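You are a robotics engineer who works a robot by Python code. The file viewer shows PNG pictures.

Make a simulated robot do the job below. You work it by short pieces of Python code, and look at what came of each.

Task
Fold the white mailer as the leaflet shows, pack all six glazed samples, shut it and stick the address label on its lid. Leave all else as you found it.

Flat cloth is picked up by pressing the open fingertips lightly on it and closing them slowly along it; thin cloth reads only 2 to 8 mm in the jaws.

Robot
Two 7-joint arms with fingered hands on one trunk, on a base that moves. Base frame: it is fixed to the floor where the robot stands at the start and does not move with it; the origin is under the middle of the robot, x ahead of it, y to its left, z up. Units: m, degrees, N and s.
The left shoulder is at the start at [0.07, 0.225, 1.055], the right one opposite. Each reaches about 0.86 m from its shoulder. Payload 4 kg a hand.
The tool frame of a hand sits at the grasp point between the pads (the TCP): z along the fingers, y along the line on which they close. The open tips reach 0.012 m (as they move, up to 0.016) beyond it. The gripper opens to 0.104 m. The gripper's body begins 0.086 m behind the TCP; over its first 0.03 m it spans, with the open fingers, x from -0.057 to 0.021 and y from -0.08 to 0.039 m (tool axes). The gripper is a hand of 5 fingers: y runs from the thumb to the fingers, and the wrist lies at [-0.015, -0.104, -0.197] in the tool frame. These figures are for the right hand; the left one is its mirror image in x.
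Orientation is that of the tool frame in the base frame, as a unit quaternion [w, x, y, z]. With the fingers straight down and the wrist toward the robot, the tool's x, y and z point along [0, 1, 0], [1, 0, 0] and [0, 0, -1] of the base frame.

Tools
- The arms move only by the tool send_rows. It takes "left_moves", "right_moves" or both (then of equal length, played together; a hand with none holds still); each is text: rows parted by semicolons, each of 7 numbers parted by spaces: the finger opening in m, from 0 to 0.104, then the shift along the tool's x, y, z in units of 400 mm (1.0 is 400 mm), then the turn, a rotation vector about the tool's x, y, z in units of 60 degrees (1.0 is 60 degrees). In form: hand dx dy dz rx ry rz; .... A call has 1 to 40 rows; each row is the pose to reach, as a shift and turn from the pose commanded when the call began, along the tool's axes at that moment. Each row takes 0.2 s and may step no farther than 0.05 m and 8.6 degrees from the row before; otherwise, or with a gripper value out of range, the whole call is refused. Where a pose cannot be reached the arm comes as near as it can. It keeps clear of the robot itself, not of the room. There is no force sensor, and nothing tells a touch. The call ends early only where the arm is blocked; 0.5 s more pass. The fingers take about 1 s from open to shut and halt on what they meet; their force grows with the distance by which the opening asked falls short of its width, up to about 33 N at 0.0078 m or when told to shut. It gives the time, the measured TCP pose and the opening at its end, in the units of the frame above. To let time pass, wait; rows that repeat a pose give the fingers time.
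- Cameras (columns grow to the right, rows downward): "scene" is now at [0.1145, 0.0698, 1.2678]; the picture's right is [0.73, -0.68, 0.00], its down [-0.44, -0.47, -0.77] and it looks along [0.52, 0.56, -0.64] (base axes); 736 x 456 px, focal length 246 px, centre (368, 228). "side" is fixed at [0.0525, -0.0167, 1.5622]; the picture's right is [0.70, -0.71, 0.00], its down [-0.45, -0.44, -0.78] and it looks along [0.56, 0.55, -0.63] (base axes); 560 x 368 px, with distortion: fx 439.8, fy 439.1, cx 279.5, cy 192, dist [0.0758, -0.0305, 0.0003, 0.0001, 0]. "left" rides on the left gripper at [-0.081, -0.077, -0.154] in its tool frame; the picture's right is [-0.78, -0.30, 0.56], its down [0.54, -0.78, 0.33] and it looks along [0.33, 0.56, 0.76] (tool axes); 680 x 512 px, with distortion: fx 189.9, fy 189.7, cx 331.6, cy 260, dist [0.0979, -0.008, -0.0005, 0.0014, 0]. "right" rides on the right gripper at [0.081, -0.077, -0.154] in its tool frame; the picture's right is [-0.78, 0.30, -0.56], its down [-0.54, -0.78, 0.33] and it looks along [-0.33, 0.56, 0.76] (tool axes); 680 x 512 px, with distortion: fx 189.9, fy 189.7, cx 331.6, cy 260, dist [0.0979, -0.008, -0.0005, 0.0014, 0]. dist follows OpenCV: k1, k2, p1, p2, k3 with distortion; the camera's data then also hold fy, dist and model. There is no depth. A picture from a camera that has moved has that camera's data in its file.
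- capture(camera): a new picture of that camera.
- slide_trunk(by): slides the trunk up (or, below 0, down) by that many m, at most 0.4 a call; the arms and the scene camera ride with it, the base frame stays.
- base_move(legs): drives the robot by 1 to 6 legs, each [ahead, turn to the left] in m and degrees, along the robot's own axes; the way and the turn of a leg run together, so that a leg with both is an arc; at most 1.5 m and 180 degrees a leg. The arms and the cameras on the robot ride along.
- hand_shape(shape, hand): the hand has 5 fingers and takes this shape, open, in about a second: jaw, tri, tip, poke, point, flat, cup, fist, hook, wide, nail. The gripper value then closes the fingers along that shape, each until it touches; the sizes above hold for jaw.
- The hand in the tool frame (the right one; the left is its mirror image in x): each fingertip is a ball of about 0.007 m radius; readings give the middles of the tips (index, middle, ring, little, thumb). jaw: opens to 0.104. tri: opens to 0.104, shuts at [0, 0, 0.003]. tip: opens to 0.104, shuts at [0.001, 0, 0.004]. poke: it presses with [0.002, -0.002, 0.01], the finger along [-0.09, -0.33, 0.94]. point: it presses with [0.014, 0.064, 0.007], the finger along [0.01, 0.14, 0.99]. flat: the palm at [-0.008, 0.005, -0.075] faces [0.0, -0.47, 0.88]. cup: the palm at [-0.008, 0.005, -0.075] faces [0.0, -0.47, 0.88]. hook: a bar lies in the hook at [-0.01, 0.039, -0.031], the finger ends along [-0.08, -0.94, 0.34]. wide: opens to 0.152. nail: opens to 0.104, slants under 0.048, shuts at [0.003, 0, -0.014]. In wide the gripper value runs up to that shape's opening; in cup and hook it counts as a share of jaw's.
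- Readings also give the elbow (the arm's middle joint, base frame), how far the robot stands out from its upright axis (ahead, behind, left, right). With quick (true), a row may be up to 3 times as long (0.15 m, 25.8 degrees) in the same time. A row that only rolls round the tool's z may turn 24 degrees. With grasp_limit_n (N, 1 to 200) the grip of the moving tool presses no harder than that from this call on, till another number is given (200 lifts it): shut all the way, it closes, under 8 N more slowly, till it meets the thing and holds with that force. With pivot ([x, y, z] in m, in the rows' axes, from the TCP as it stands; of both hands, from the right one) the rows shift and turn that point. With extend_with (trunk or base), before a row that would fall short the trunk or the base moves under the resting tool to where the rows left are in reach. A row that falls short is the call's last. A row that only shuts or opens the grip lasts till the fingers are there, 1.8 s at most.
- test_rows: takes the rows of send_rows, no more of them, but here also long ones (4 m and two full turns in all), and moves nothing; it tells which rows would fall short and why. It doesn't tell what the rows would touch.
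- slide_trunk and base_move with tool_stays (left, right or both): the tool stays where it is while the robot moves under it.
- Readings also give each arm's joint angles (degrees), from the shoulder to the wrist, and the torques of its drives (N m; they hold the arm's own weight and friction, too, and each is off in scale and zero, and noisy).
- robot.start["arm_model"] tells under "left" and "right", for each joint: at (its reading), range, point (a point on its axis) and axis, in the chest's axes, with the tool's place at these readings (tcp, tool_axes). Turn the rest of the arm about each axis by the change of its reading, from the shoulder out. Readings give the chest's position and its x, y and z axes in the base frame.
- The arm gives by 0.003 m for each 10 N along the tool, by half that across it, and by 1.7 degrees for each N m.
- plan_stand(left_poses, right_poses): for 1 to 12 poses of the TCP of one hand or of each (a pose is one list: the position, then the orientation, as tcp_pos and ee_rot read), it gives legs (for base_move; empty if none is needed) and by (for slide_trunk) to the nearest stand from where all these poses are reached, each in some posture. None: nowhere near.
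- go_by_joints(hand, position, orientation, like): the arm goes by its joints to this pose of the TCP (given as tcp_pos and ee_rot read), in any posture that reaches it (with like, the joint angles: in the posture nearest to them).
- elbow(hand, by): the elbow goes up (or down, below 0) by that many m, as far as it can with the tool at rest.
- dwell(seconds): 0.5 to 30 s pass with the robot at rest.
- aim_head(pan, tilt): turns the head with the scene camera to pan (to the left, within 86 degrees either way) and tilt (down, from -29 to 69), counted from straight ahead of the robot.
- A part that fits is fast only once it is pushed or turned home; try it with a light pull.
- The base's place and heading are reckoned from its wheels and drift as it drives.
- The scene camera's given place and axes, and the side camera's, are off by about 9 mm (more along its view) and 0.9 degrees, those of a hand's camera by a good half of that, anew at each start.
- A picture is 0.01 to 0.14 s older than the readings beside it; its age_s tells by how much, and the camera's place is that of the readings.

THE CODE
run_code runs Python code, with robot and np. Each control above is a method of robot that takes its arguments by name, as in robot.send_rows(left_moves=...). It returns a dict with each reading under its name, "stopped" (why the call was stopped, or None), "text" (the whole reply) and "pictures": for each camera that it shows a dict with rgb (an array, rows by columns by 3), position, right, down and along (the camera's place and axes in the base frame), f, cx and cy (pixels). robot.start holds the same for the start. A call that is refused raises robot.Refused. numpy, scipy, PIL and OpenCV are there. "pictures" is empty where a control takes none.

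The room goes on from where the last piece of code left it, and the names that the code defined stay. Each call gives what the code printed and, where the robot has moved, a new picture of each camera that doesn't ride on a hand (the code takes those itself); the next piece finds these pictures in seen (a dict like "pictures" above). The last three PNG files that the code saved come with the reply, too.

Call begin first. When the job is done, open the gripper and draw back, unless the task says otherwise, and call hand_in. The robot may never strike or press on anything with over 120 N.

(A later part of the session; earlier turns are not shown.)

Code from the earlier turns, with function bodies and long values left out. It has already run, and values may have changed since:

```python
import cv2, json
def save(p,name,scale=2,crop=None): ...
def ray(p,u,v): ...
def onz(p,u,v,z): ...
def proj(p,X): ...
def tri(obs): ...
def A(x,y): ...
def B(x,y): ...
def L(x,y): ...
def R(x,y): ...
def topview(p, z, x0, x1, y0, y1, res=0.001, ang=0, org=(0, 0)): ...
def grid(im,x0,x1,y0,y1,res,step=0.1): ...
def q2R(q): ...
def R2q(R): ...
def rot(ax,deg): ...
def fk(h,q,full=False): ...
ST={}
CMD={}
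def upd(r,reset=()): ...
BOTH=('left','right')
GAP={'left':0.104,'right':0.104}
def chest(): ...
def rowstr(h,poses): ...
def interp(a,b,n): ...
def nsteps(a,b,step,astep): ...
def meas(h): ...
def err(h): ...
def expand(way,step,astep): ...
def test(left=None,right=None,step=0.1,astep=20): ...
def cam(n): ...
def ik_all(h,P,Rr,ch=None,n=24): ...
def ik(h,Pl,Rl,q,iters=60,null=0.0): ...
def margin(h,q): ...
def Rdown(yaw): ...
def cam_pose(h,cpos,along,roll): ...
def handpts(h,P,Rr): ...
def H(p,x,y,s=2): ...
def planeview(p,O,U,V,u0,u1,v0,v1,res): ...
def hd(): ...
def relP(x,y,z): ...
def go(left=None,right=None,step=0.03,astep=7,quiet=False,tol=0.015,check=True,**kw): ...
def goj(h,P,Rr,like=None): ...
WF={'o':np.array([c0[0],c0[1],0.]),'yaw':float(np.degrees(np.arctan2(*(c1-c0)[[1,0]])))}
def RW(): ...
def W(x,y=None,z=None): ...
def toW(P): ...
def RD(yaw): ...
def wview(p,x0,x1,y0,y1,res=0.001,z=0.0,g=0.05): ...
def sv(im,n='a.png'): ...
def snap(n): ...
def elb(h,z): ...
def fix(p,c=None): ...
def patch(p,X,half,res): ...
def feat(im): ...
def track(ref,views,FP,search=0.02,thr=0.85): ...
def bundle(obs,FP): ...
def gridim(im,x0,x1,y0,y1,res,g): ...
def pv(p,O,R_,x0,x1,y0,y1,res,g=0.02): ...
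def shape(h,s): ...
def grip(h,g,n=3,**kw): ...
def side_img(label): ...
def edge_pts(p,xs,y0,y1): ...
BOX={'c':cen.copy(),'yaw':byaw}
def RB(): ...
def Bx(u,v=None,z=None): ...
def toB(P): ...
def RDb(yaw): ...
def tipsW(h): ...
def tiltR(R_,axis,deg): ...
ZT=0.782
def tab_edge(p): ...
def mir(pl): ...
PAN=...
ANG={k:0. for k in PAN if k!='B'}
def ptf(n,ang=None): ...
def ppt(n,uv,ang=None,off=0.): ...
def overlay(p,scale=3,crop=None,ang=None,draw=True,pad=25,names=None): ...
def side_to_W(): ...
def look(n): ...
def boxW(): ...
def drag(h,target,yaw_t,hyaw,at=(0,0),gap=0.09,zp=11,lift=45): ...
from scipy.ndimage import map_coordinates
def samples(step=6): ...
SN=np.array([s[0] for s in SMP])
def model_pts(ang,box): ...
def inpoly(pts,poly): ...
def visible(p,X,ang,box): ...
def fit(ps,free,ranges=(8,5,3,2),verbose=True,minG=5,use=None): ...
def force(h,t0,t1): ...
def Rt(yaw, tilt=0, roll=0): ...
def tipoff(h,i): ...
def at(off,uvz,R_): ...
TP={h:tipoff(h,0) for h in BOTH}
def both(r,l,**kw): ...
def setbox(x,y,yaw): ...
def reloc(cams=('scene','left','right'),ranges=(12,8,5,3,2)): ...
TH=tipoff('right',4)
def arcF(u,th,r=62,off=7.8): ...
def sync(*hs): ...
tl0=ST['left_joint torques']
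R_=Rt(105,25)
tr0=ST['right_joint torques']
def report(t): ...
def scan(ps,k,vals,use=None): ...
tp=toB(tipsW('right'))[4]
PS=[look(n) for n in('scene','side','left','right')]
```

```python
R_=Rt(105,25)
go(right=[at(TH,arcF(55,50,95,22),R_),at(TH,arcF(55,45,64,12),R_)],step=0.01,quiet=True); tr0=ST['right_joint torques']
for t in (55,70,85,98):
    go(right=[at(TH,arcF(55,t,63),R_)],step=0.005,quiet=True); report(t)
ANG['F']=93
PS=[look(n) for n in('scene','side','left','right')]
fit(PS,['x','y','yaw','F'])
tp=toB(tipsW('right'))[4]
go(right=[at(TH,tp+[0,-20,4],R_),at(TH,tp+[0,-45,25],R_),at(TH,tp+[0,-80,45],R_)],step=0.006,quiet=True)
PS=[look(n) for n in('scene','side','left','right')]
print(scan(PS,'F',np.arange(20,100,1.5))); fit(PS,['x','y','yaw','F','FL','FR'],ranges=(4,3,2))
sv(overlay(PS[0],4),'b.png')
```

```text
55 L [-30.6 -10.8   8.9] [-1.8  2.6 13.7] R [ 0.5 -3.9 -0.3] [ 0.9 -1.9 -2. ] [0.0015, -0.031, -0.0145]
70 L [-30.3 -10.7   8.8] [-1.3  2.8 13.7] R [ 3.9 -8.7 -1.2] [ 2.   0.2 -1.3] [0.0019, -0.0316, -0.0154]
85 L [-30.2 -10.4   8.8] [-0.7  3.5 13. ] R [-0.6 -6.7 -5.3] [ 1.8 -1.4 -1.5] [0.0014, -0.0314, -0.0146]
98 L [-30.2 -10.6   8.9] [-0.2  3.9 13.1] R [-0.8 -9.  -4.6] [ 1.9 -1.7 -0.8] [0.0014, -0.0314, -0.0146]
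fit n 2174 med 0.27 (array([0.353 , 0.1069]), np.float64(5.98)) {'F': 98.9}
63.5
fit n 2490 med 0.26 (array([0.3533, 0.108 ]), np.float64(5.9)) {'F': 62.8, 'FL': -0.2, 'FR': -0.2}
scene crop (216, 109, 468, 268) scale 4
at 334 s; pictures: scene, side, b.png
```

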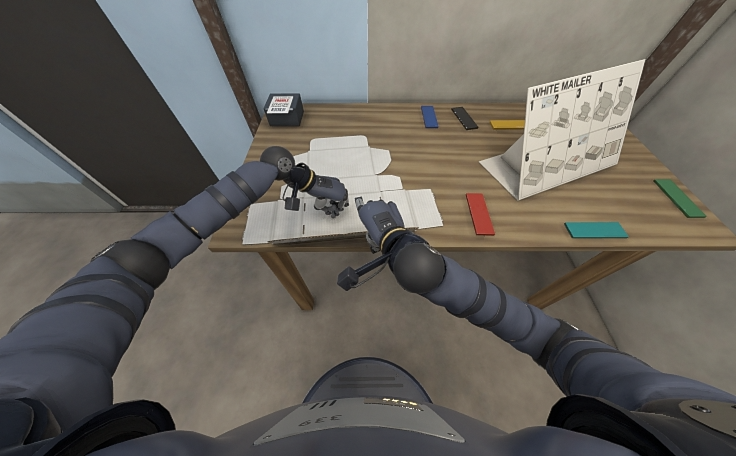

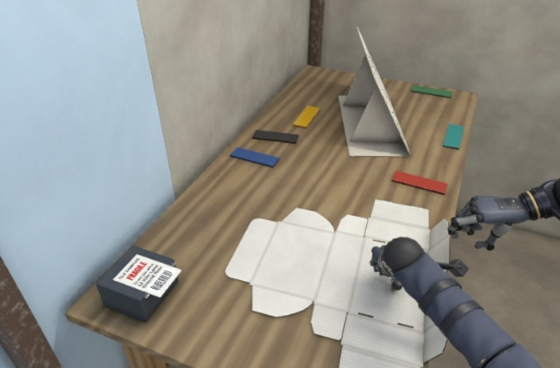

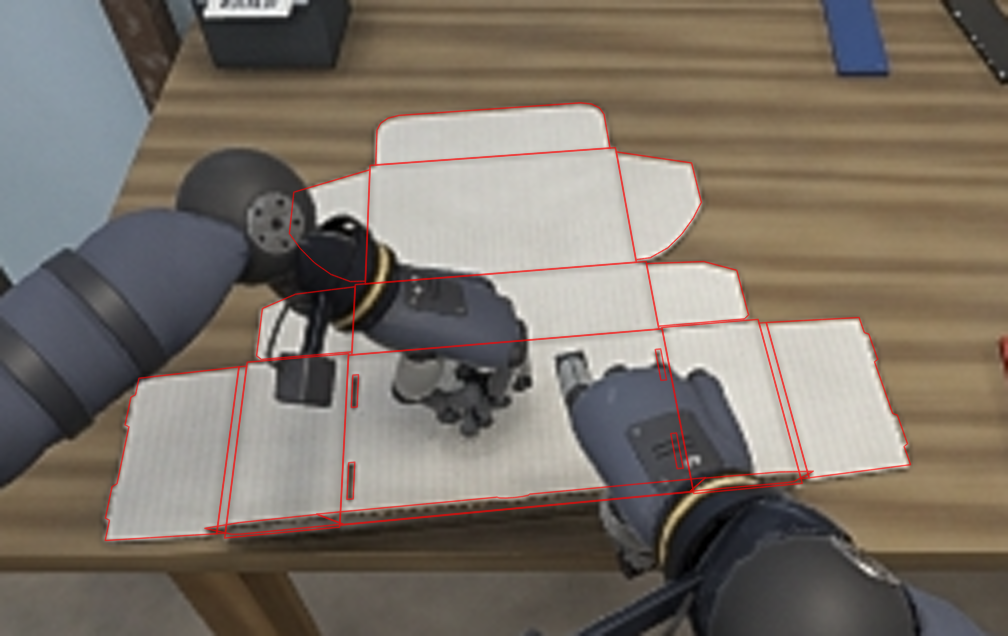

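```python
go(right=[(W(0.62,0.05,0.17),RD(140))],step=0.04,quiet=True)
go(left=[(CMD['left'][0]+[0,0,0.02],None),(Bx(-60,-40,150),None)],quiet=True)
shape('left','jaw'); grip('left',0.04,2); sync('left','right')
def pinch_pose(n,uv,flip=False,zdir=None,back=0):
    R_,t=ptf(n); P=ppt(n,[uv])[0]; return P
tilt=90-ANG['F']; R_=Rt(90,tilt)
Pp=ppt('F',[(-40,-76.5-52)])[0]; up=-RB().T@R_[:,2]
go(left=[(Bx(Pp+up*70),R_,0.04)])
go(left=[(Bx(Pp),R_,0.04)],step=0.012)
PS=[look(n) for n in('scene','side','left','right')]
sv(overlay(PS[0],4)); sv(overlay(PS[2],2,crop=(0,0,680,512)),'b.png')
```

```text
left err mm [ 1.1 -1.5  1.2] deg [ 0.  -0.1  0.1] gap 0.0397 q [26.5, 27.7, -64.6, 138.4, -25.8, -102.0, 64.7]
left err mm [ 0.9 -0.7 -0.9] deg [-0.1 -0.1 -0.2] gap 0.0397 q [24.8, 30.9, -66.3, 127.2, -26.6, -89.6, 72.7]
scene crop (216, 109, 468, 268) scale 4
left crop (0, 0, 680, 512) scale 2
at 345 s; pictures: scene, side, a.png, b.png
```

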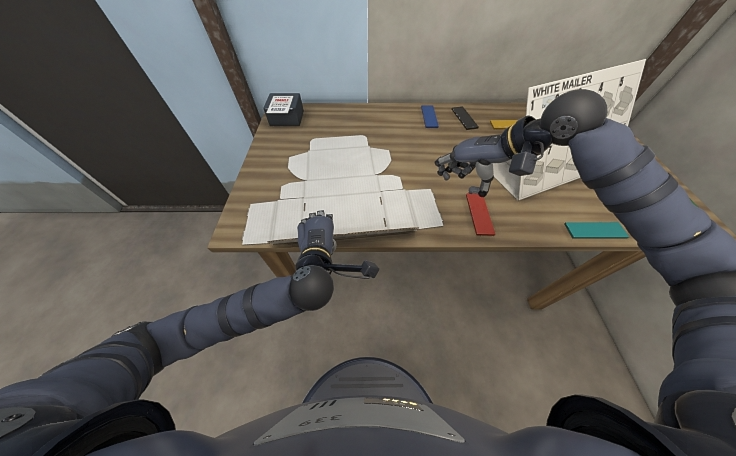

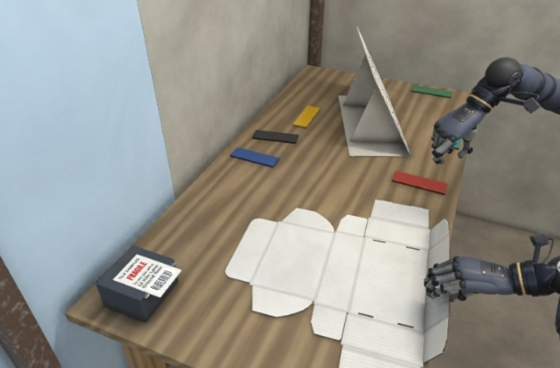

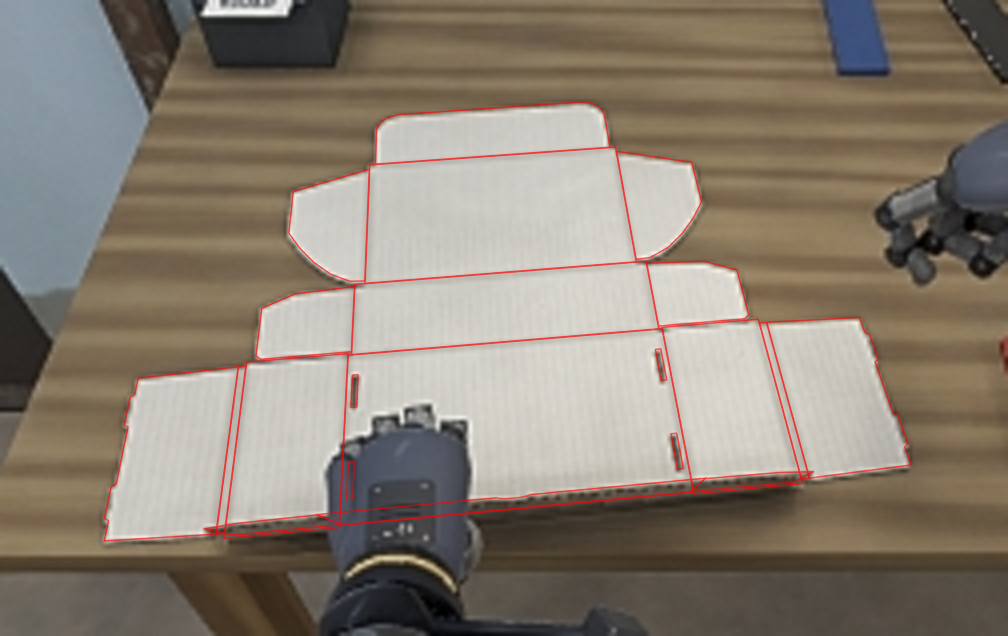

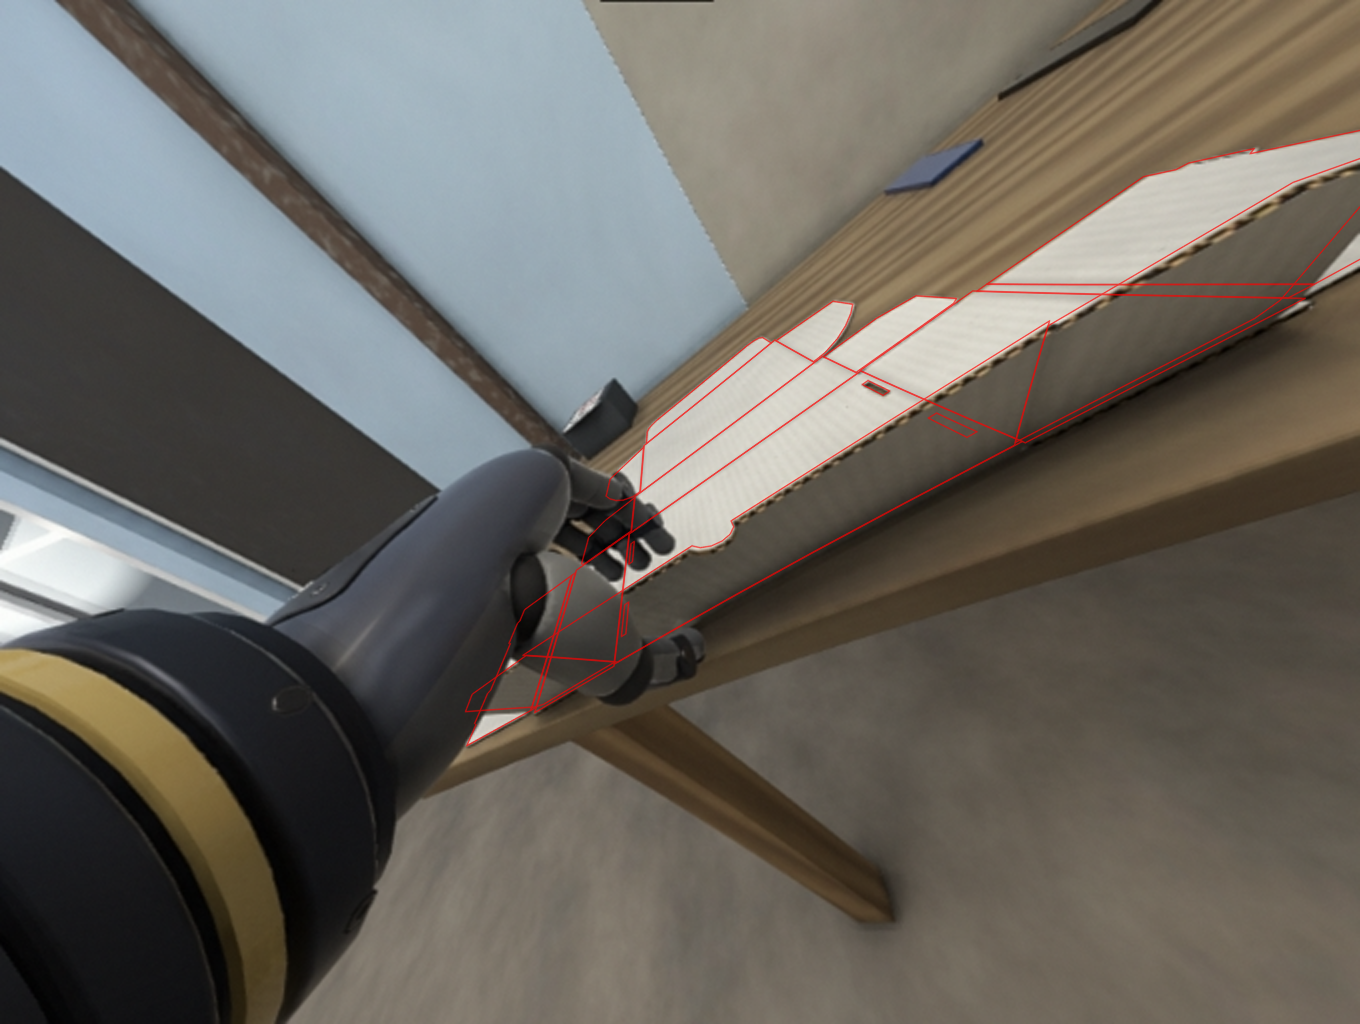

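```python
grip('left',0.0,2,grasp_limit_n=12); print(ST['left_finger_gap'],ST['left_fingertips'])
def carry(h,x,y,yaw,dz=0,**kw):
    Pb=toB(CMD[h][0]); Rrel=RB().T@CMD[h][1]; setbox(x,y,yaw); Pb[2]+=dz
    return go(**{h:[(Bx(Pb),RB()@Rrel)]},**kw)
carry('left',0.22,0.125,0,step=0.012,astep=2)
PS=[look(n) for n in('scene','left')]; sv(overlay(PS[0],4),'b.png')
fit(PS,['x','y','yaw','F'])
carry('left',0.07,0.13,0,step=0.012,astep=2)
PS=[look(n) for n in('scene','left')]
fit(PS,['x','y','yaw','F'])
sv(overlay(PS[0],4)); sv(wview(PS[0],-0.3,0.5,-0.1,0.75,0.001),'c.png')
```

```text
0.0 [[-0.0063, 0.0035, 0.0035], [0.0108, 0.0038, 0.0045], [0.0276, 0.003, 0.0007], [0.0423, 0.0017, -0.0112], [0.0001, -0.0092, 0.0028]]
left err mm [ 1.  -0.4  1.3] deg [-0.3  0.1 -0.1] gap 0.0 q [20.9, 62.3, -55.8, 130.3, -13.1, -61.2, 80.6]
scene crop (169, 107, 419, 257) scale 4
fit n 1341 med 0.23 (array([0.2126, 0.128 ]), np.float64(3.41)) {'F': 60.7}
left err mm [-0.  -0.3  0.9] deg [-0.4  0.2 -0.4] gap 0.0 q [11.3, 86.7, -48.6, 118.8, -23.2, -29.5, 105.5]
fit n 1452 med 0.26 (array([0.0705, 0.1306]), np.float64(-0.07)) {'F': 60.2}
scene crop (116, 106, 368, 255) scale 4
at 353 s; pictures: scene, side, b.png, a.png, c.png
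```

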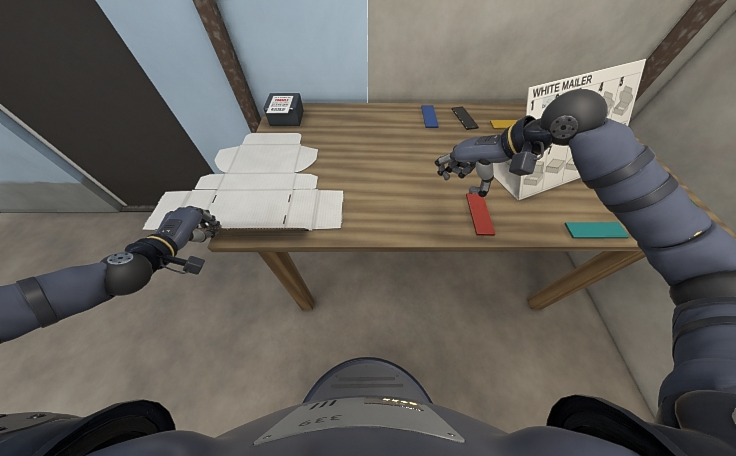

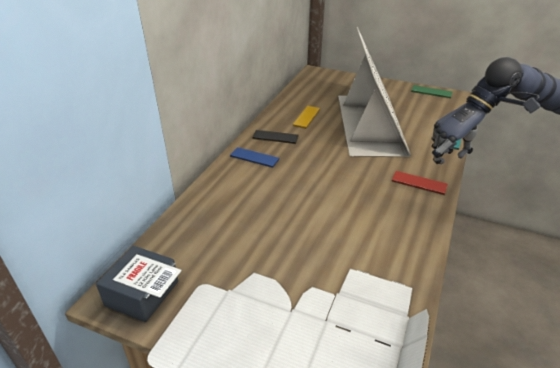

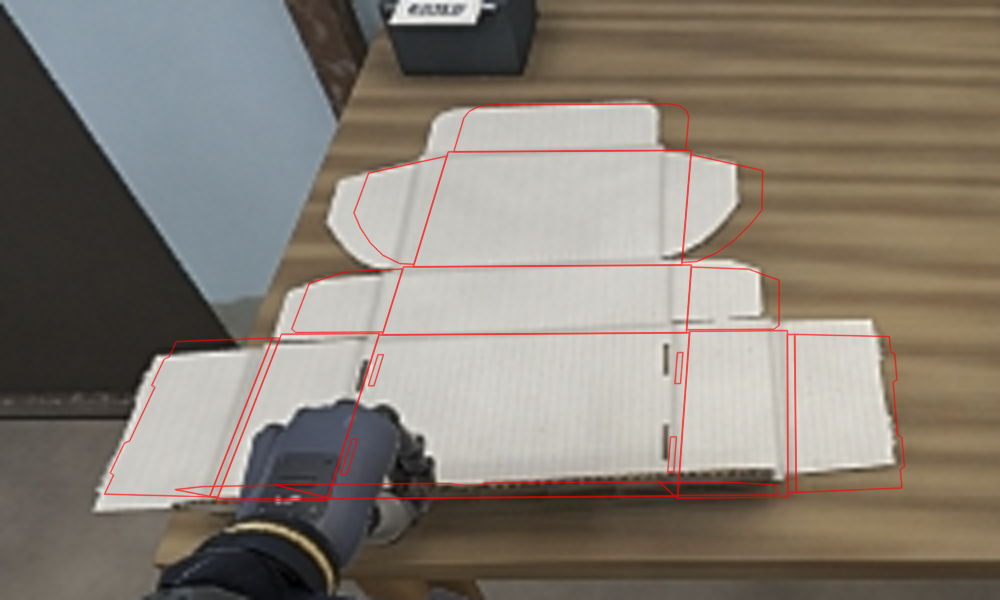

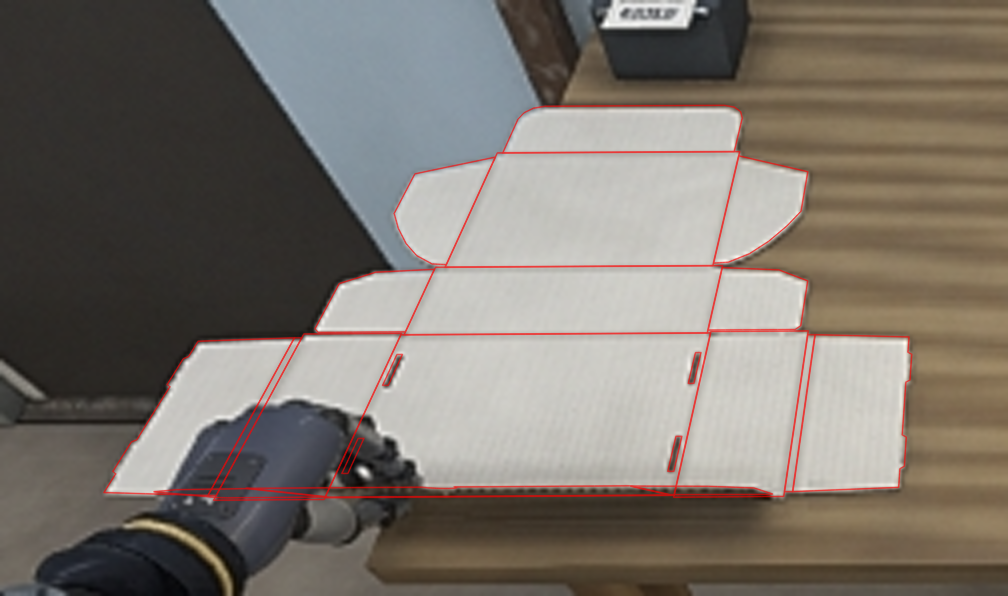

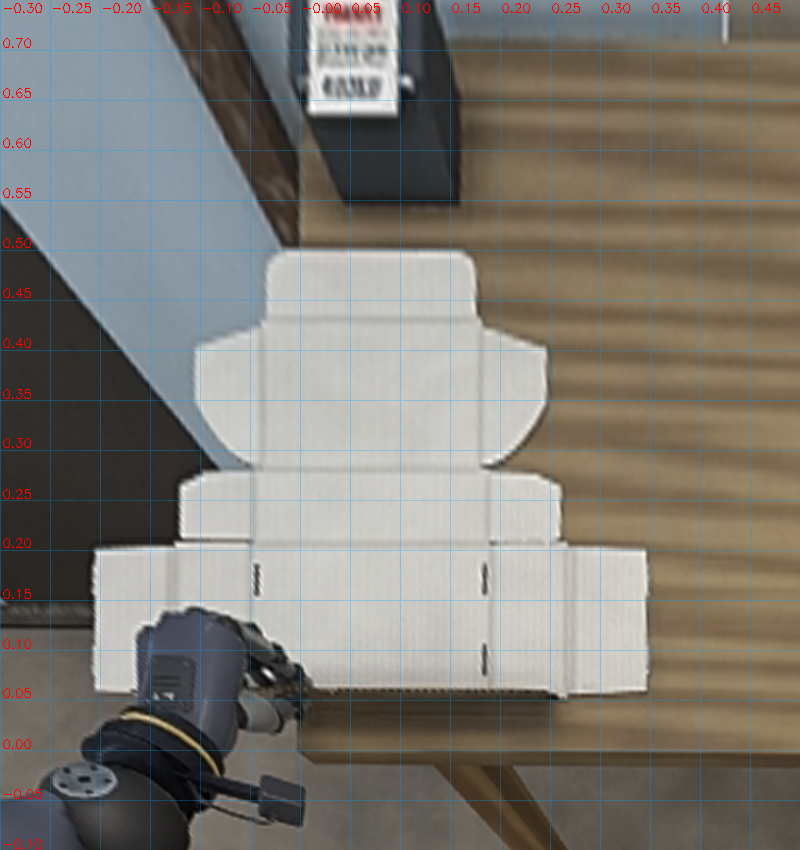

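```python
grip('left',0.04,2,grasp_limit_n=200)
go(left=[(CMD['left'][0]-CMD['left'][1][:,2]*0.06,None),(W(0.10,0.10,0.20),RD(45))],quiet=True)
go(right=[(W(0.58,0.08,0.20),RD(135))],quiet=True)
PS=[look(n) for n in('scene','left','side')]; fit(PS,['x','y','yaw','F'])
FLAT={'left':np.array([[-0.0124,0.0942,-0.0221],[0.0099,0.0977,-0.0119],[0.0322,0.0876,-0.0134],[0.0566,0.0661,-0.0274],[-0.0423,0.0559,-0.0473]])}
def flatK(th,r=66,u=-90,off=7.8,pitch=8):
    t=np.radians(th); N=np.array([0,-np.sin(t),np.cos(t)]); rad=np.array([0,np.cos(t),np.sin(t)]); U=np.array([1.,0,0])
    Rt_=np.array([[1,0,0],[0,0.88,0.47],[0,-0.47,0.88]]); Rt_=Rt_/np.linalg.norm(Rt_,axis=1)[:,None]
    pr=np.radians(pitch); E=U*np.cos(pr)+N*np.sin(pr); N2=N*np.cos(pr)-U*np.sin(pr)
    Rm=RB()@np.array([-rad,E,N2]).T@Rt_
    return at(FLAT['left'][2],np.array([u,76.5,0.8])+r*rad-off*N,Rm)
def chpose(x,y,z,head): return W(x,y,z),rot([0,0,1],WF['yaw']+head)
def natural(h,P,Rr,ch,n=14):
    sol=[s for s in ik_all(h,P,Rr,ch,n) if s[0][1]<88]
    return sorted(sol,key=lambda s:-margin(h,s[0]))
def follow(h,poses,ch,q):
    c,Rc=ch; out=[]
    for P,Rr in [p[:2] for p in poses]:
        q,ok=ik(h,Rc.T@(P-c),Rc.T@Rr,q)
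        if not ok: return None
        out.append(q.copy())
    return np.array(out)
LK=[flatK(t) for t in range(0,135,10)]
for x,y,z,head in [(-0.15,-0.28,0.27,55),(-0.10,-0.30,0.27,65),(-0.12,-0.30,0.22,70),(-0.2,-0.25,0.3,45)]:
    ch=chpose(x,y,z,head); print(x,y,z,head)
    for q,e in natural('left',*LK[0],ch)[:4]:
        Q=follow('left',LK,ch,q); print('  L',q.round(0),toW(e).round(2),None if Q is None else (Q[-1].round(0),round(min(margin('left',a) for a in Q))))
    for q,e in natural('right',Bx(-30,-20,12),Rt(100,8),ch)[:2]: print('  R',q.round(0),toW(e).round(2))
```

```text
fit n 2204 med 0.26 (array([0.0699, 0.1324]), np.float64(-0.29)) {'F': 58.5}
-0.15 -0.28 0.27 55
  L [   5.   22.    6.   70.  -31.   78. -112.] [-0.37  0.01 -0.03] None
  L [   6.   15.   16.   70.  -42.   83. -106.] [-0.34  0.   -0.04] None
  L [  51.   54. -107.   70. -125.  -89.   18.] [-0.41  0.18  0.13] None
  L [  57.   53. -118.   70. -120.  -93.   16.] [-0.4   0.19  0.15] None
  R [ 45.  17. -61. 122.  29. -83.  34.] [ 0.27 -0.21  0.05]
  R [ 23.  -1. -40. 122.  15. -94.   6.] [ 0.14 -0.22 -0.03]
-0.1 -0.3 0.27 65
  L [  17.   22.   -4.   58.  -32.   85. -111.] [-0.34  0.01 -0.02] None
  L [  39.   45.  -76.   57.   30.   85. -142.] [-0.4   0.1   0.08] None
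  L [  17.   15.    8.   58.  -44.   89. -105.] [-0.31 -0.   -0.03] None
  L [  53.   45. -105.   58. -131.  -91.   30.] [-0.39  0.13  0.12] None
  R [ 46.  19. -63. 125.  23. -88.  44.] [ 0.31 -0.16  0.05]
  R [ 18.  -5. -37. 125.   3. -97.   7.] [ 0.15 -0.21 -0.04]
-0.12 -0.3 0.22 70
  L [  21.   20.  -10.   64.  -32.   77. -106.] [-0.36  0.   -0.06] None
  L [  21.   13.    1.   64.  -44.   81. -101.] [-0.33 -0.01 -0.07] None
  L [  46.   42.  -76.   64.   28.   76. -139.] [-0.44  0.09  0.04] None
  L [  61.   42. -106.   64. -131.  -83.   31.] [-0.42  0.12  0.09] None
  R [ 49.  25. -55. 131.  31. -94.  46.] [ 0.31 -0.13  0.03]
  R [  56.   29.  -62.  131. -145.   90. -128.] [ 0.34 -0.12  0.06]
-0.2 -0.25 0.3 45
  L [  -5.   17.   15.   74.  -32.   78. -117.] [-0.39  0.03 -0.01] None
  L [  -2.   10.   24.   74.  -43.   83. -111.] [-0.35  0.01 -0.02] None
  L [   5.   -1.   43.   74.  -62.   94. -102.] [-0.28 -0.   -0.03] None
  L [  47.   57. -112.   74. -118.  -94.    6.] [-0.4   0.24  0.16] None
  R [ 56.  22. -76. 117.  37. -66.  36.] [ 0.27 -0.25  0.13]
  R [ 42.  17. -61. 117.  33. -75.  22.] [ 0.22 -0.26  0.07]
at 359 s; pictures: scene, side
```

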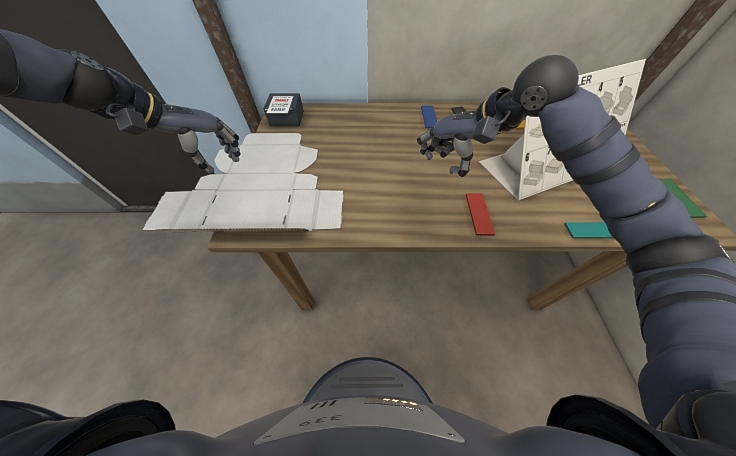

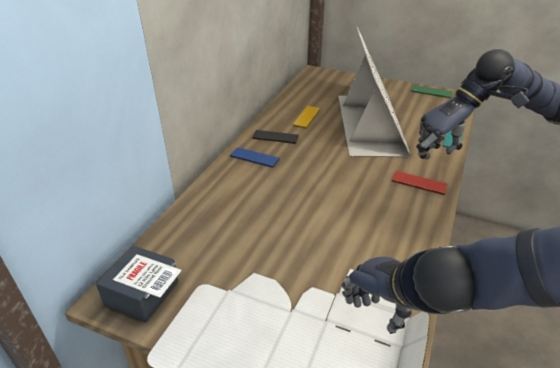

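```python
def follow(h,poses,ch,q):
    c,Rc=ch; out=[]
    for P,Rr in [p[:2] for p in poses]:
        q,ok=ik(h,Rc.T@(P-c),Rc.T@Rr,q,100)
        if not ok: break
        out.append(q.copy())
    return np.array(out)
for x,y,z,head in [(-0.15,-0.28,0.27,55),(-0.25,-0.22,0.27,40)]:
    ch=chpose(x,y,z,head); print(x,y,z,head)
    for q,e in natural('left',*LK[0],ch)[:4:2]:
        Q=follow('left',LK,ch,q); print(len(Q)); print(Q[::2].round(0))
for t in (0,60,90,130):
    P,Rr=flatK(t); print(t,toW(P+Rr@np.array([0.015,-0.104,-0.197])).round(3),(RW().T@Rr@np.array([0,0.6,0.8])).round(2))
```

```text
-0.15 -0.28 0.27 55
12
[[   5.   22.    6.   70.  -31.   78. -112.]
 [   9.   24.    6.   70.  -36.   86. -124.]
 [  12.   26.    7.   74.  -41.   91. -135.]
 [  12.   29.    8.   81.  -47.   93. -145.]
 [  11.   31.    9.   90.  -54.   94. -156.]
 [   8.   32.   11.  101.  -62.   93. -166.]]
10
[[  51.   54. -107.   70. -125.  -89.   18.]
 [  56.   56. -106.   70. -136.  -90.    7.]
 [  61.   60. -106.   73. -146.  -87.   -5.]
 [  67.   65. -105.   81. -158.  -81.  -17.]
 [  86.   68. -123.   90. -162.  -73.  -33.]]
-0.25 -0.22 0.27 40
13
[[ -10.   13.   17.   87.  -34.   69. -116.]
 [  -7.   17.   18.   88.  -39.   75. -126.]
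 [  -5.   20.   19.   93.  -45.   79. -135.]
 [  -5.   23.   20.  100.  -51.   81. -144.]
 [  -6.   26.   21.  109.  -59.   81. -153.]
 [  -8.   27.   21.  118.  -69.   81. -161.]
 [ -12.   28.   21.  128.  -80.   79. -169.]]
9
[[  47.   62. -110.   87. -116.  -89.   -3.]
 [  53.   66. -110.   88. -126.  -85.  -13.]
 [  58.   71. -109.   93. -137.  -78.  -24.]
 [  64.   77. -108.  100. -148.  -68.  -33.]
 [  69.   83. -107.  109. -160.  -56.  -40.]]
0 [-0.262  0.294 -0.114] [ 0.84 -0.    0.54]
60 [-0.262  0.351  0.016] [ 0.84 -0.48  0.27]
90 [-0.262  0.325  0.084] [ 0.84 -0.55  0.  ]
130 [-0.263  0.245  0.138] [ 0.84 -0.42 -0.35]
at 359 s; pictures: none, as the robot has not moved
```

```python
def drive(x,y,head,back=False):
    c=toW(chest()[0]); h0=hd()-WF['yaw']; d=np.array([x,y])-c[:2]; L_=float(np.linalg.norm(d)); a=np.degrees(np.arctan2(d[1],d[0]))
    if back: a+=180; L_=-L_
    wrap=lambda t:float((t+180)%360-180)
    legs=[[0,wrap(a-h0)],[L_,0],[0,wrap(head-a)]]; print(np.round(legs,3).tolist())
    r=robot.base_move(legs=legs); upd(r,BOTH)
    if r['stopped']: print(r['stopped'])
    sync(*BOTH)
go(left=[(relP(0.42,0.27,ZT+0.22),Rdown(hd()-45))],right=[(relP(0.42,-0.25,ZT+0.22),Rdown(hd()+45))],quiet=True)
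drive(-0.15,-0.28,55)
p=look('scene'); sv(overlay(p,4)); print(toW(chest()[0]),hd()-WF['yaw'])
```

```text
[[0.0, 71.659], [0.594, 0.0], [0.0, -106.973]]
scene crop (206, 131, 462, 358) scale 4
[-0.1566 -0.2785  0.3703] 54.213804809678074
at 372 s; pictures: scene, side, a.png
```

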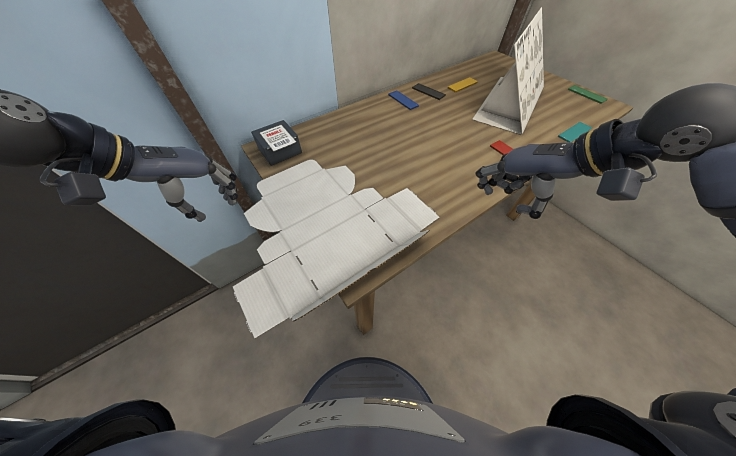

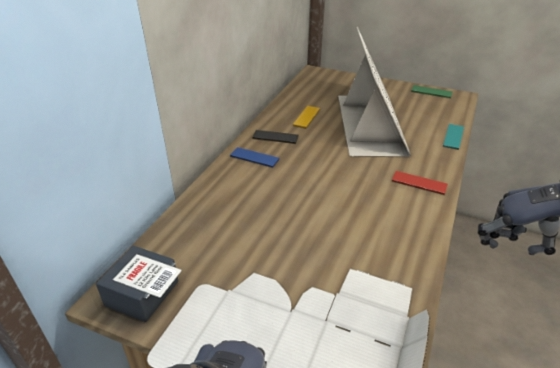

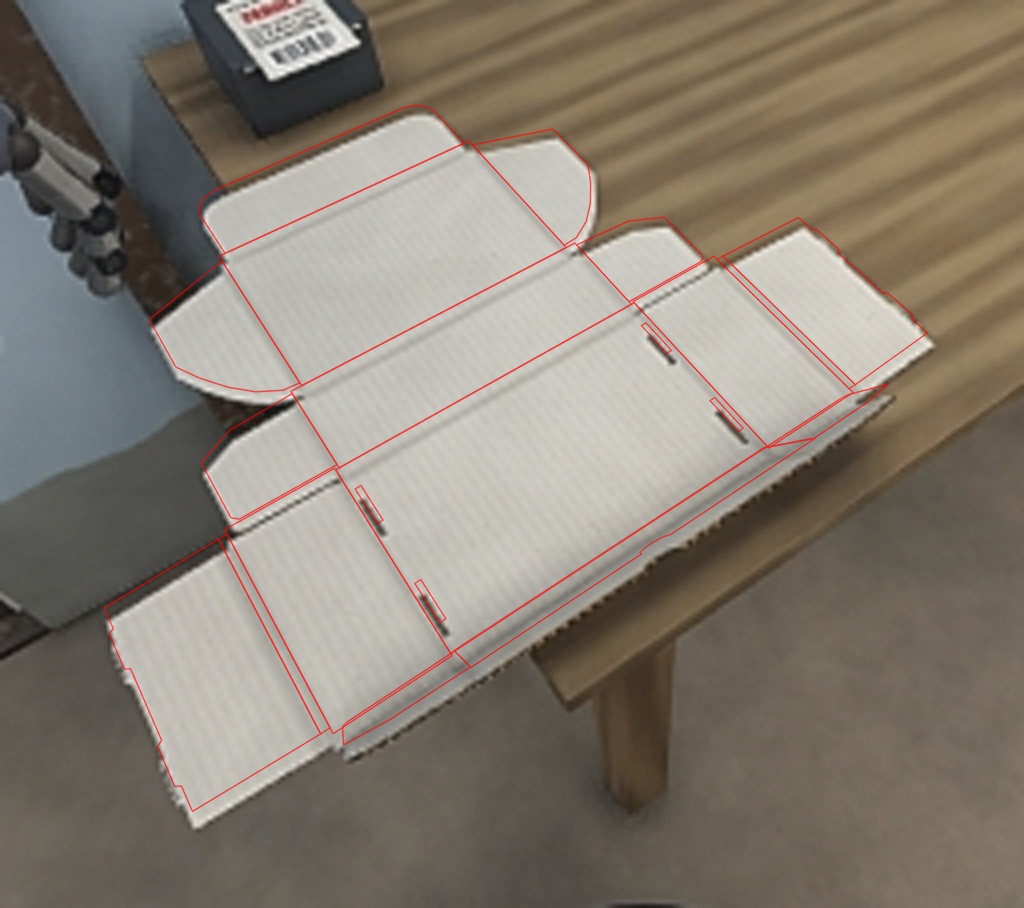

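```python
reloc()
r=robot.slide_trunk(by=-0.09); upd(r); sync(*BOTH)
shape('left','flat'); upd(robot.dwell(seconds=1.0)); print(ST['left_fingertips'],ST['left_finger_gap'])
FLAT['left']=np.array(ST['left_fingertips']); GAP['left']=0.104
def flatK(th,r=66,u=-90,off=7.8,pitch=None,roll=None):
    if roll is None: roll=min(th,85+(th-85)*0.55)
    if pitch is None: pitch=8+max(0,th-85)*0.12
    t=np.radians(th); N0=np.array([0,-np.sin(t),np.cos(t)]); rad0=np.array([0,np.cos(t),np.sin(t)]); U=np.array([1.,0,0])
    t=np.radians(roll); N=np.array([0,-np.sin(t),np.cos(t)]); rad=np.array([0,np.cos(t),np.sin(t)])
    Rt_=np.array([[1,0,0],[0,0.88,0.47],[0,-0.47,0.88]]); Rt_=Rt_/np.linalg.norm(Rt_,axis=1)[:,None]
    pr=np.radians(pitch); E=U*np.cos(pr)+N*np.sin(pr); N2=N*np.cos(pr)-U*np.sin(pr)
    Rm=RB()@np.array([-rad,E,N2]).T@Rt_
    return at(FLAT['left'][2],np.array([u,76.5,0.8])+r*rad0-off*N0,Rm)
pre=flatK(0,r=90,u=-290,off=-40)
for q,e in natural('left',*pre,chest()): print(q.round(0),toW(e).round(2))
print(toW(CMD['left'][0]),toW(pre[0]),ST['left_joint angles'])
```

```text
reloc -0.01 [2.8 8.6 0. ] chest [-0.154 -0.27   0.37 ] heading 54.2
[[-0.0121, 0.0956, -0.0238], [0.0099, 0.1062, -0.0193], [0.0321, 0.0979, -0.0246], [0.0545, 0.0752, -0.0361], [-0.041, 0.0565, -0.0473]] 0.0
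[ -8.  34.  28.  69. -23.  94. -98.] [-0.46  0.01  0.01]
[ -6.  32.  31.  69. -26.  95. -96.] [-0.45  0.01  0.01]
[  22.   76.  -74.   69.   43.  103. -145.] [-0.53  0.14  0.19]
[ 10.  17.  57.  69. -54. 110. -78.] [-0.35  0.03 -0.02]
[  59.   75. -125.   69. -125. -111.   28.] [-0.5   0.17  0.22]
[  62.   74. -128.   69. -124. -111.   28.] [-0.5   0.17  0.22]
[ 12.  15.  60.  69. -58. 112. -77.] [-0.34  0.04 -0.02]
[ 13.  15.  61.  69. -59. 113. -76.] [-0.33  0.04 -0.02]
[ 13.  15.  61.  69. -59. 113. -76.] [-0.33  0.04 -0.02]
[ 13.  15.  61.  69. -59. 113. -76.] [-0.33  0.04 -0.02]
[  13.   15.   61.   69.  121. -113.  104.] [-0.33  0.04 -0.02]
[-0.127   0.2282  0.1315] [-0.3026  0.3329  0.0976] [-10.5, 142.2, -8.3, 127.6, -3.9, 17.7, 115.6]
at 376 s; pictures: scene, side
```

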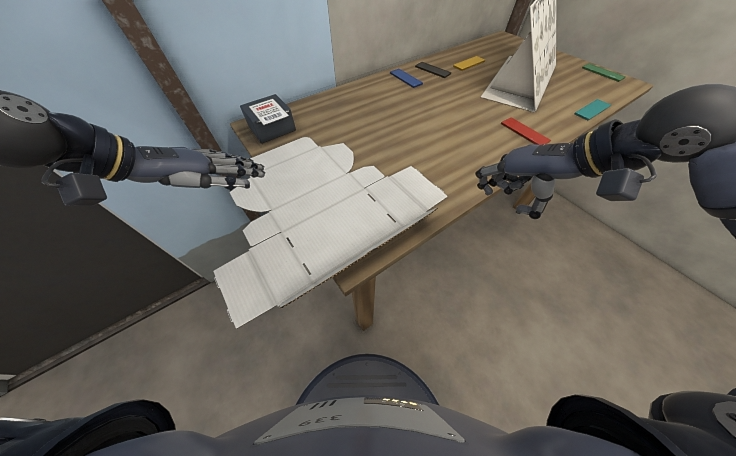

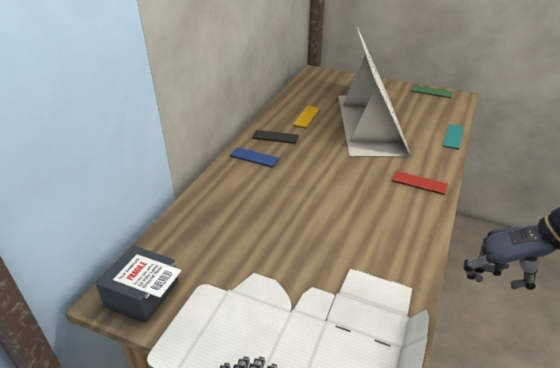

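```python
r=robot.slide_trunk(by=0.2); upd(r); sync(*BOTH)
goj('left',pre[0]+[0,0,0.2],pre[1],like=[-6,32,31,69,-26,95,-96])
shape('right','jaw'); grip('right',0.004,2); print(ST['right_fingertips'],ST['right_joint angles'])
r=robot.slide_trunk(by=-0.2); upd(r); sync(*BOTH)
print(toB(tipsW('left')).round(0))
test(left=[flatK(0,r=90,u=-290,off=40),flatK(0,off=35)]+[flatK(t) for t in range(0,135,10)])
```

```text
Traceback (most recent call last):
  File "code54", line 3, in <module>
    goj('left',pre[0]+[0,0,0.2],pre[1],like=[-6,32,31,69,-26,95,-96])
    ~~~^^^^^^^^^^^^^^^^^^^^^^^^^^^^^^^^^^^^^^^^^^^^^^^^^^^^^^^^^^^^^^
  File "code13", line 25, in goj
    r=robot.go_by_joints(hand=h,position=[float(x) for x in P],orientation=R2q(Rr),**kw); upd(r)
Refused: it found no way there; nothing moved
at 380 s; pictures: scene, side
```

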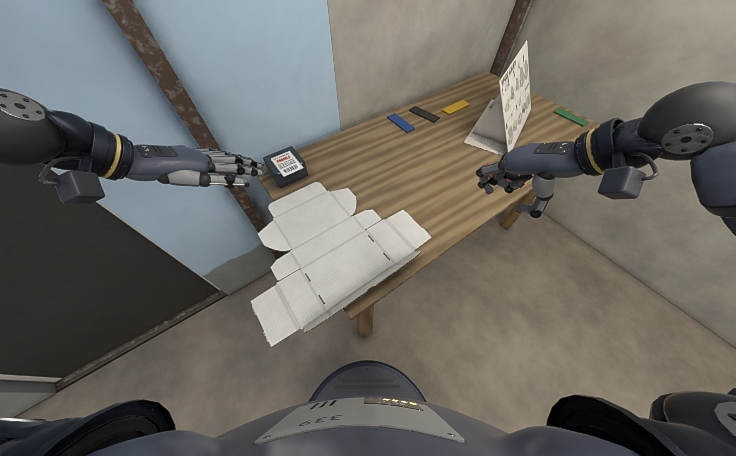

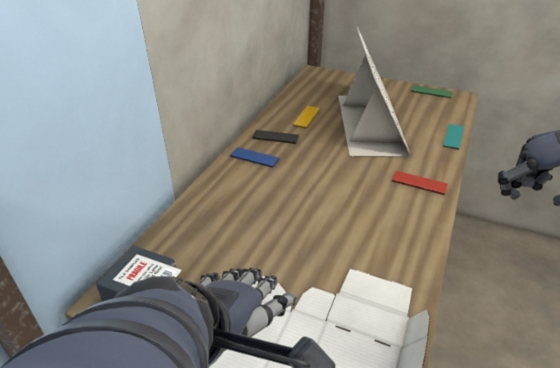

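```python
def fkW(h,q):
    c,Rc=chest(); P,RR,pts,axs=fk(h,q,True); return Rc@P+c,Rc@RR,pts@Rc.T+c
def showpath(h,qs,n=5):
    for a,b in zip(qs[:-1],qs[1:]):
        for s in np.linspace(0,1,n+1)[1:]:
            q=np.array(a)*(1-s)+np.array(b)*s; P,Rr,pts=fkW(h,q); print(q.round(0),'tcp',toW(P).round(2),'wrist',toW(pts[5]).round(2),'elbow',toW(pts[3]).round(2))
q0=np.array(ST['left_joint angles']); q1=np.array([-6,32,31,69,-26,95,-96.])
showpath('left',[q0,q1],8)
```

```text
[-10. 129.  -3. 120.  -6.  28.  89.] tcp [-0.11  0.26  0.36] wrist [-0.25  0.26  0.53] elbow [-0.47  0.11  0.68]
[ -9. 115.   2. 113.  -9.  37.  63.] tcp [-0.1   0.3   0.39] wrist [-0.27  0.3   0.53] elbow [-0.52  0.13  0.61]
[ -9. 101.   6. 106. -12.  47.  36.] tcp [-0.11  0.33  0.42] wrist [-0.31  0.34  0.52] elbow [-0.54  0.13  0.54]
[ -8.  87.  11.  98. -15.  57.  10.] tcp [-0.14  0.37  0.44] wrist [-0.36  0.36  0.48] elbow [-0.55  0.13  0.46]
[ -8.  73.  16.  91. -18.  66. -17.] tcp [-0.18  0.39  0.44] wrist [-0.4   0.38  0.43] elbow [-0.55  0.11  0.39]
[ -7.  60.  21.  84. -20.  76. -43.] tcp [-0.23  0.39  0.41] wrist [-0.44  0.38  0.35] elbow [-0.53  0.09  0.32]
[ -7.  46.  26.  76. -23.  85. -70.] tcp [-0.28  0.38  0.37] wrist [-0.47  0.36  0.25] elbow [-0.5   0.05  0.25]
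[ -6.  32.  31.  69. -26.  95. -96.] tcp [-0.31  0.34  0.3 ] wrist [-0.47  0.32  0.15] elbow [-0.45  0.02  0.2 ]
at 380 s; pictures: none, as the robot has not moved
```

```python
def gojq(h,q1,n=3):
    q0=np.array(ST[h+'_joint angles'])
    for s in np.linspace(0,1,n+1)[1:]:
        q=q0*(1-s)+np.array(q1)*s; P,Rr,_=fkW(h,q); goj(h,P,Rr,like=q)
gojq('left',q1,4)
shape('right','jaw'); grip('right',0.004,2); print(ST['right_fingertips'],ST['right_joint angles'])
r=robot.slide_trunk(by=-0.2); upd(r); sync(*BOTH)
print(toB(tipsW('left')).round(0))
test(left=[flatK(0,r=90,u=-290,off=40),flatK(0,off=35)]+[flatK(t) for t in range(0,135,10)])
```

```text
left goj None err mm [0.  0.3 0.1] deg [ 0.1 -0.1 -0.3] q [-9.6, 114.5, 1.7, 112.8, -9.5, 37.4, 62.4]
left goj None err mm [ 1.1 -0.7 -1.1] deg [ 0.2 -0.1 -0.2] q [-11.2, 88.2, 13.7, 98.4, -13.2, 56.3, 8.6]
Traceback (most recent call last):
  File "code56", line 6, in <module>
    gojq('left',q1,4)
    ~~~~^^^^^^^^^^^^^
  File "code56", line 5, in gojq
    q=q0*(1-s)+np.array(q1)*s; P,Rr,_=fkW(h,q); goj(h,P,Rr,like=q)
                                                ~~~^^^^^^^^^^^^^^^
  File "code13", line 25, in goj
    r=robot.go_by_joints(hand=h,position=[float(x) for x in P],orientation=R2q(Rr),**kw); upd(r)
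Refused: it found no way there; nothing moved
at 383 s; pictures: scene, side
```

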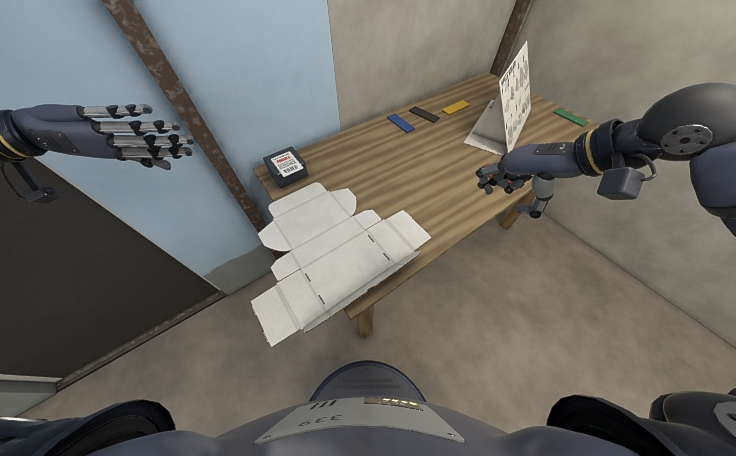

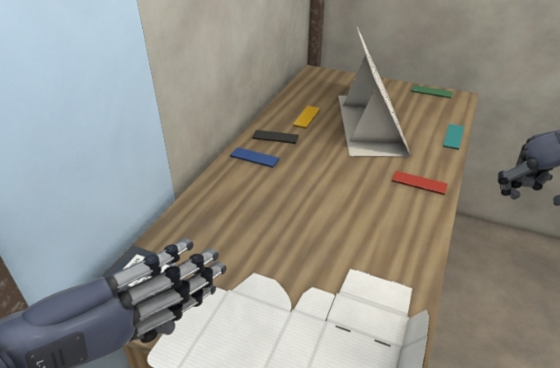

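```python
def camclear(h,q):
    P,RR,pts,axs=fk(h,q,True); C=P+RR@np.array([0.081 if h=='right' else -0.081,-0.077,-0.154])
    a,b=pts[5],pts[4]; t=np.clip((C-a)@(b-a)/((b-a)@(b-a)),0,1); return round(float(np.linalg.norm(C-a-t*(b-a))),3)
q0=np.array(ST['left_joint angles'])
for s in np.linspace(0,1,7):
    q=q0*(1-s)+q1*s; print(q.round(0),camclear('left',q))
ch=(chest()[0]-[0,0,0.2],chest()[1])
Q=follow('left',[flatK(0,r=90,u=-290,off=40),flatK(0,off=35)]+[flatK(t) for t in range(0,135,10)],ch,q1)
for q in Q: print(q.round(0),camclear('left',q))
for q7 in range(-170,171,20): print(q7,[camclear('left',[0,30,0,70,0,q6,q7]) for q6 in (50,60,70,80,90,100)])
```

```text
[-11.  88.  14.  98. -13.  56.   9.] 0.109
[-10.  79.  17.  94. -15.  63.  -9.] 0.109
[ -9.  69.  19.  89. -17.  69. -26.] 0.109
[ -9.  60.  22.  84. -20.  76. -44.] 0.109
[ -8.  51.  25.  79. -22.  82. -61.] 0.109
[ -7.  41.  28.  74. -24.  89. -79.] 0.109
[ -6.  32.  31.  69. -26.  95. -96.] 0.109
[   1.   32.   25.   48.  -31.  107. -106.] 0.109
[   5.   15.   15.   67.  -40.   85. -110.] 0.109
[   3.   16.   15.   74.  -40.   81. -106.] 0.109
[   5.   17.   16.   74.  -42.   85. -112.] 0.109
[   7.   18.   16.   74.  -44.   89. -118.] 0.109
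[   8.   19.   16.   76.  -46.   92. -124.] 0.109
[   9.   20.   16.   79.  -48.   94. -130.] 0.109
[   9.   21.   16.   82.  -51.   96. -135.] 0.109
[   9.   22.   16.   86.  -54.   97. -141.] 0.109
[   8.   23.   17.   90.  -57.   98. -146.] 0.109
[   8.   23.   17.   95.  -60.   99. -152.] 0.109
[   7.   23.   17.   99.  -63.  100. -156.] 0.109
[   6.   24.   17.  102.  -65.  100. -159.] 0.109
[   5.   24.   17.  105.  -67.  101. -162.] 0.109
[   4.   24.   16.  107.  -69.  102. -166.] 0.109
[   3.   24.   16.  110.  -72.  102. -169.] 0.109
-170 [0.109, 0.109, 0.109, 0.109, 0.109, 0.109]
-150 [0.109, 0.109, 0.109, 0.109, 0.109, 0.109]
-130 [0.109, 0.109, 0.109, 0.109, 0.109, 0.109]
-110 [0.109, 0.109, 0.109, 0.109, 0.109, 0.109]
-90 [0.109, 0.109, 0.109, 0.109, 0.109, 0.109]
-70 [0.109, 0.109, 0.109, 0.109, 0.109, 0.109]
-50 [0.109, 0.109, 0.109, 0.109, 0.109, 0.109]
-30 [0.109, 0.109, 0.109, 0.109, 0.109, 0.109]
-10 [0.109, 0.109, 0.109, 0.109, 0.109, 0.109]
10 [0.109, 0.109, 0.109, 0.109, 0.108, 0.107]
30 [0.109, 0.108, 0.106, 0.103, 0.099, 0.095]
50 [0.107, 0.103, 0.097, 0.09, 0.083, 0.075]
70 [0.103, 0.096, 0.087, 0.075, 0.063, 0.051]
90 [0.101, 0.092, 0.081, 0.067, 0.051, 0.034]
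110 [0.102, 0.095, 0.084, 0.072, 0.059, 0.045]
130 [0.106, 0.101, 0.094, 0.086, 0.078, 0.069]
150 [0.109, 0.107, 0.104, 0.1, 0.096, 0.091]
170 [0.109, 0.109, 0.109, 0.108, 0.107, 0.105]
at 383 s; pictures: none, as the robot has not moved
```

```python
q0=np.array(ST['left_joint angles'])
way=[fkW('left',q0*(1-s)+q1*s)[:2] for s in np.linspace(0,1,7)[1:]]
test(left=way)
go(left=way,step=0.04)
print(toW(ST['left_elbow']))
```

```text
every row is in reach
left fingertips at the last pose, as now bent (base frame): [[0.058, 0.242, 1.026], [0.077, 0.226, 1.027], [0.077, 0.202, 1.025], [0.062, 0.171, 1.021], [0.006, 0.251, 1.017]]
left err mm [ 0.4  0.2 -0.1] deg [ 0.2 -0.1 -0.2] gap 0.0 q [-4.2, 29.1, 35.1, 69.4, -30.4, 96.7, -92.8]
[-0.4344  0.0135  0.197 ]
at 387 s; pictures: scene, side
```

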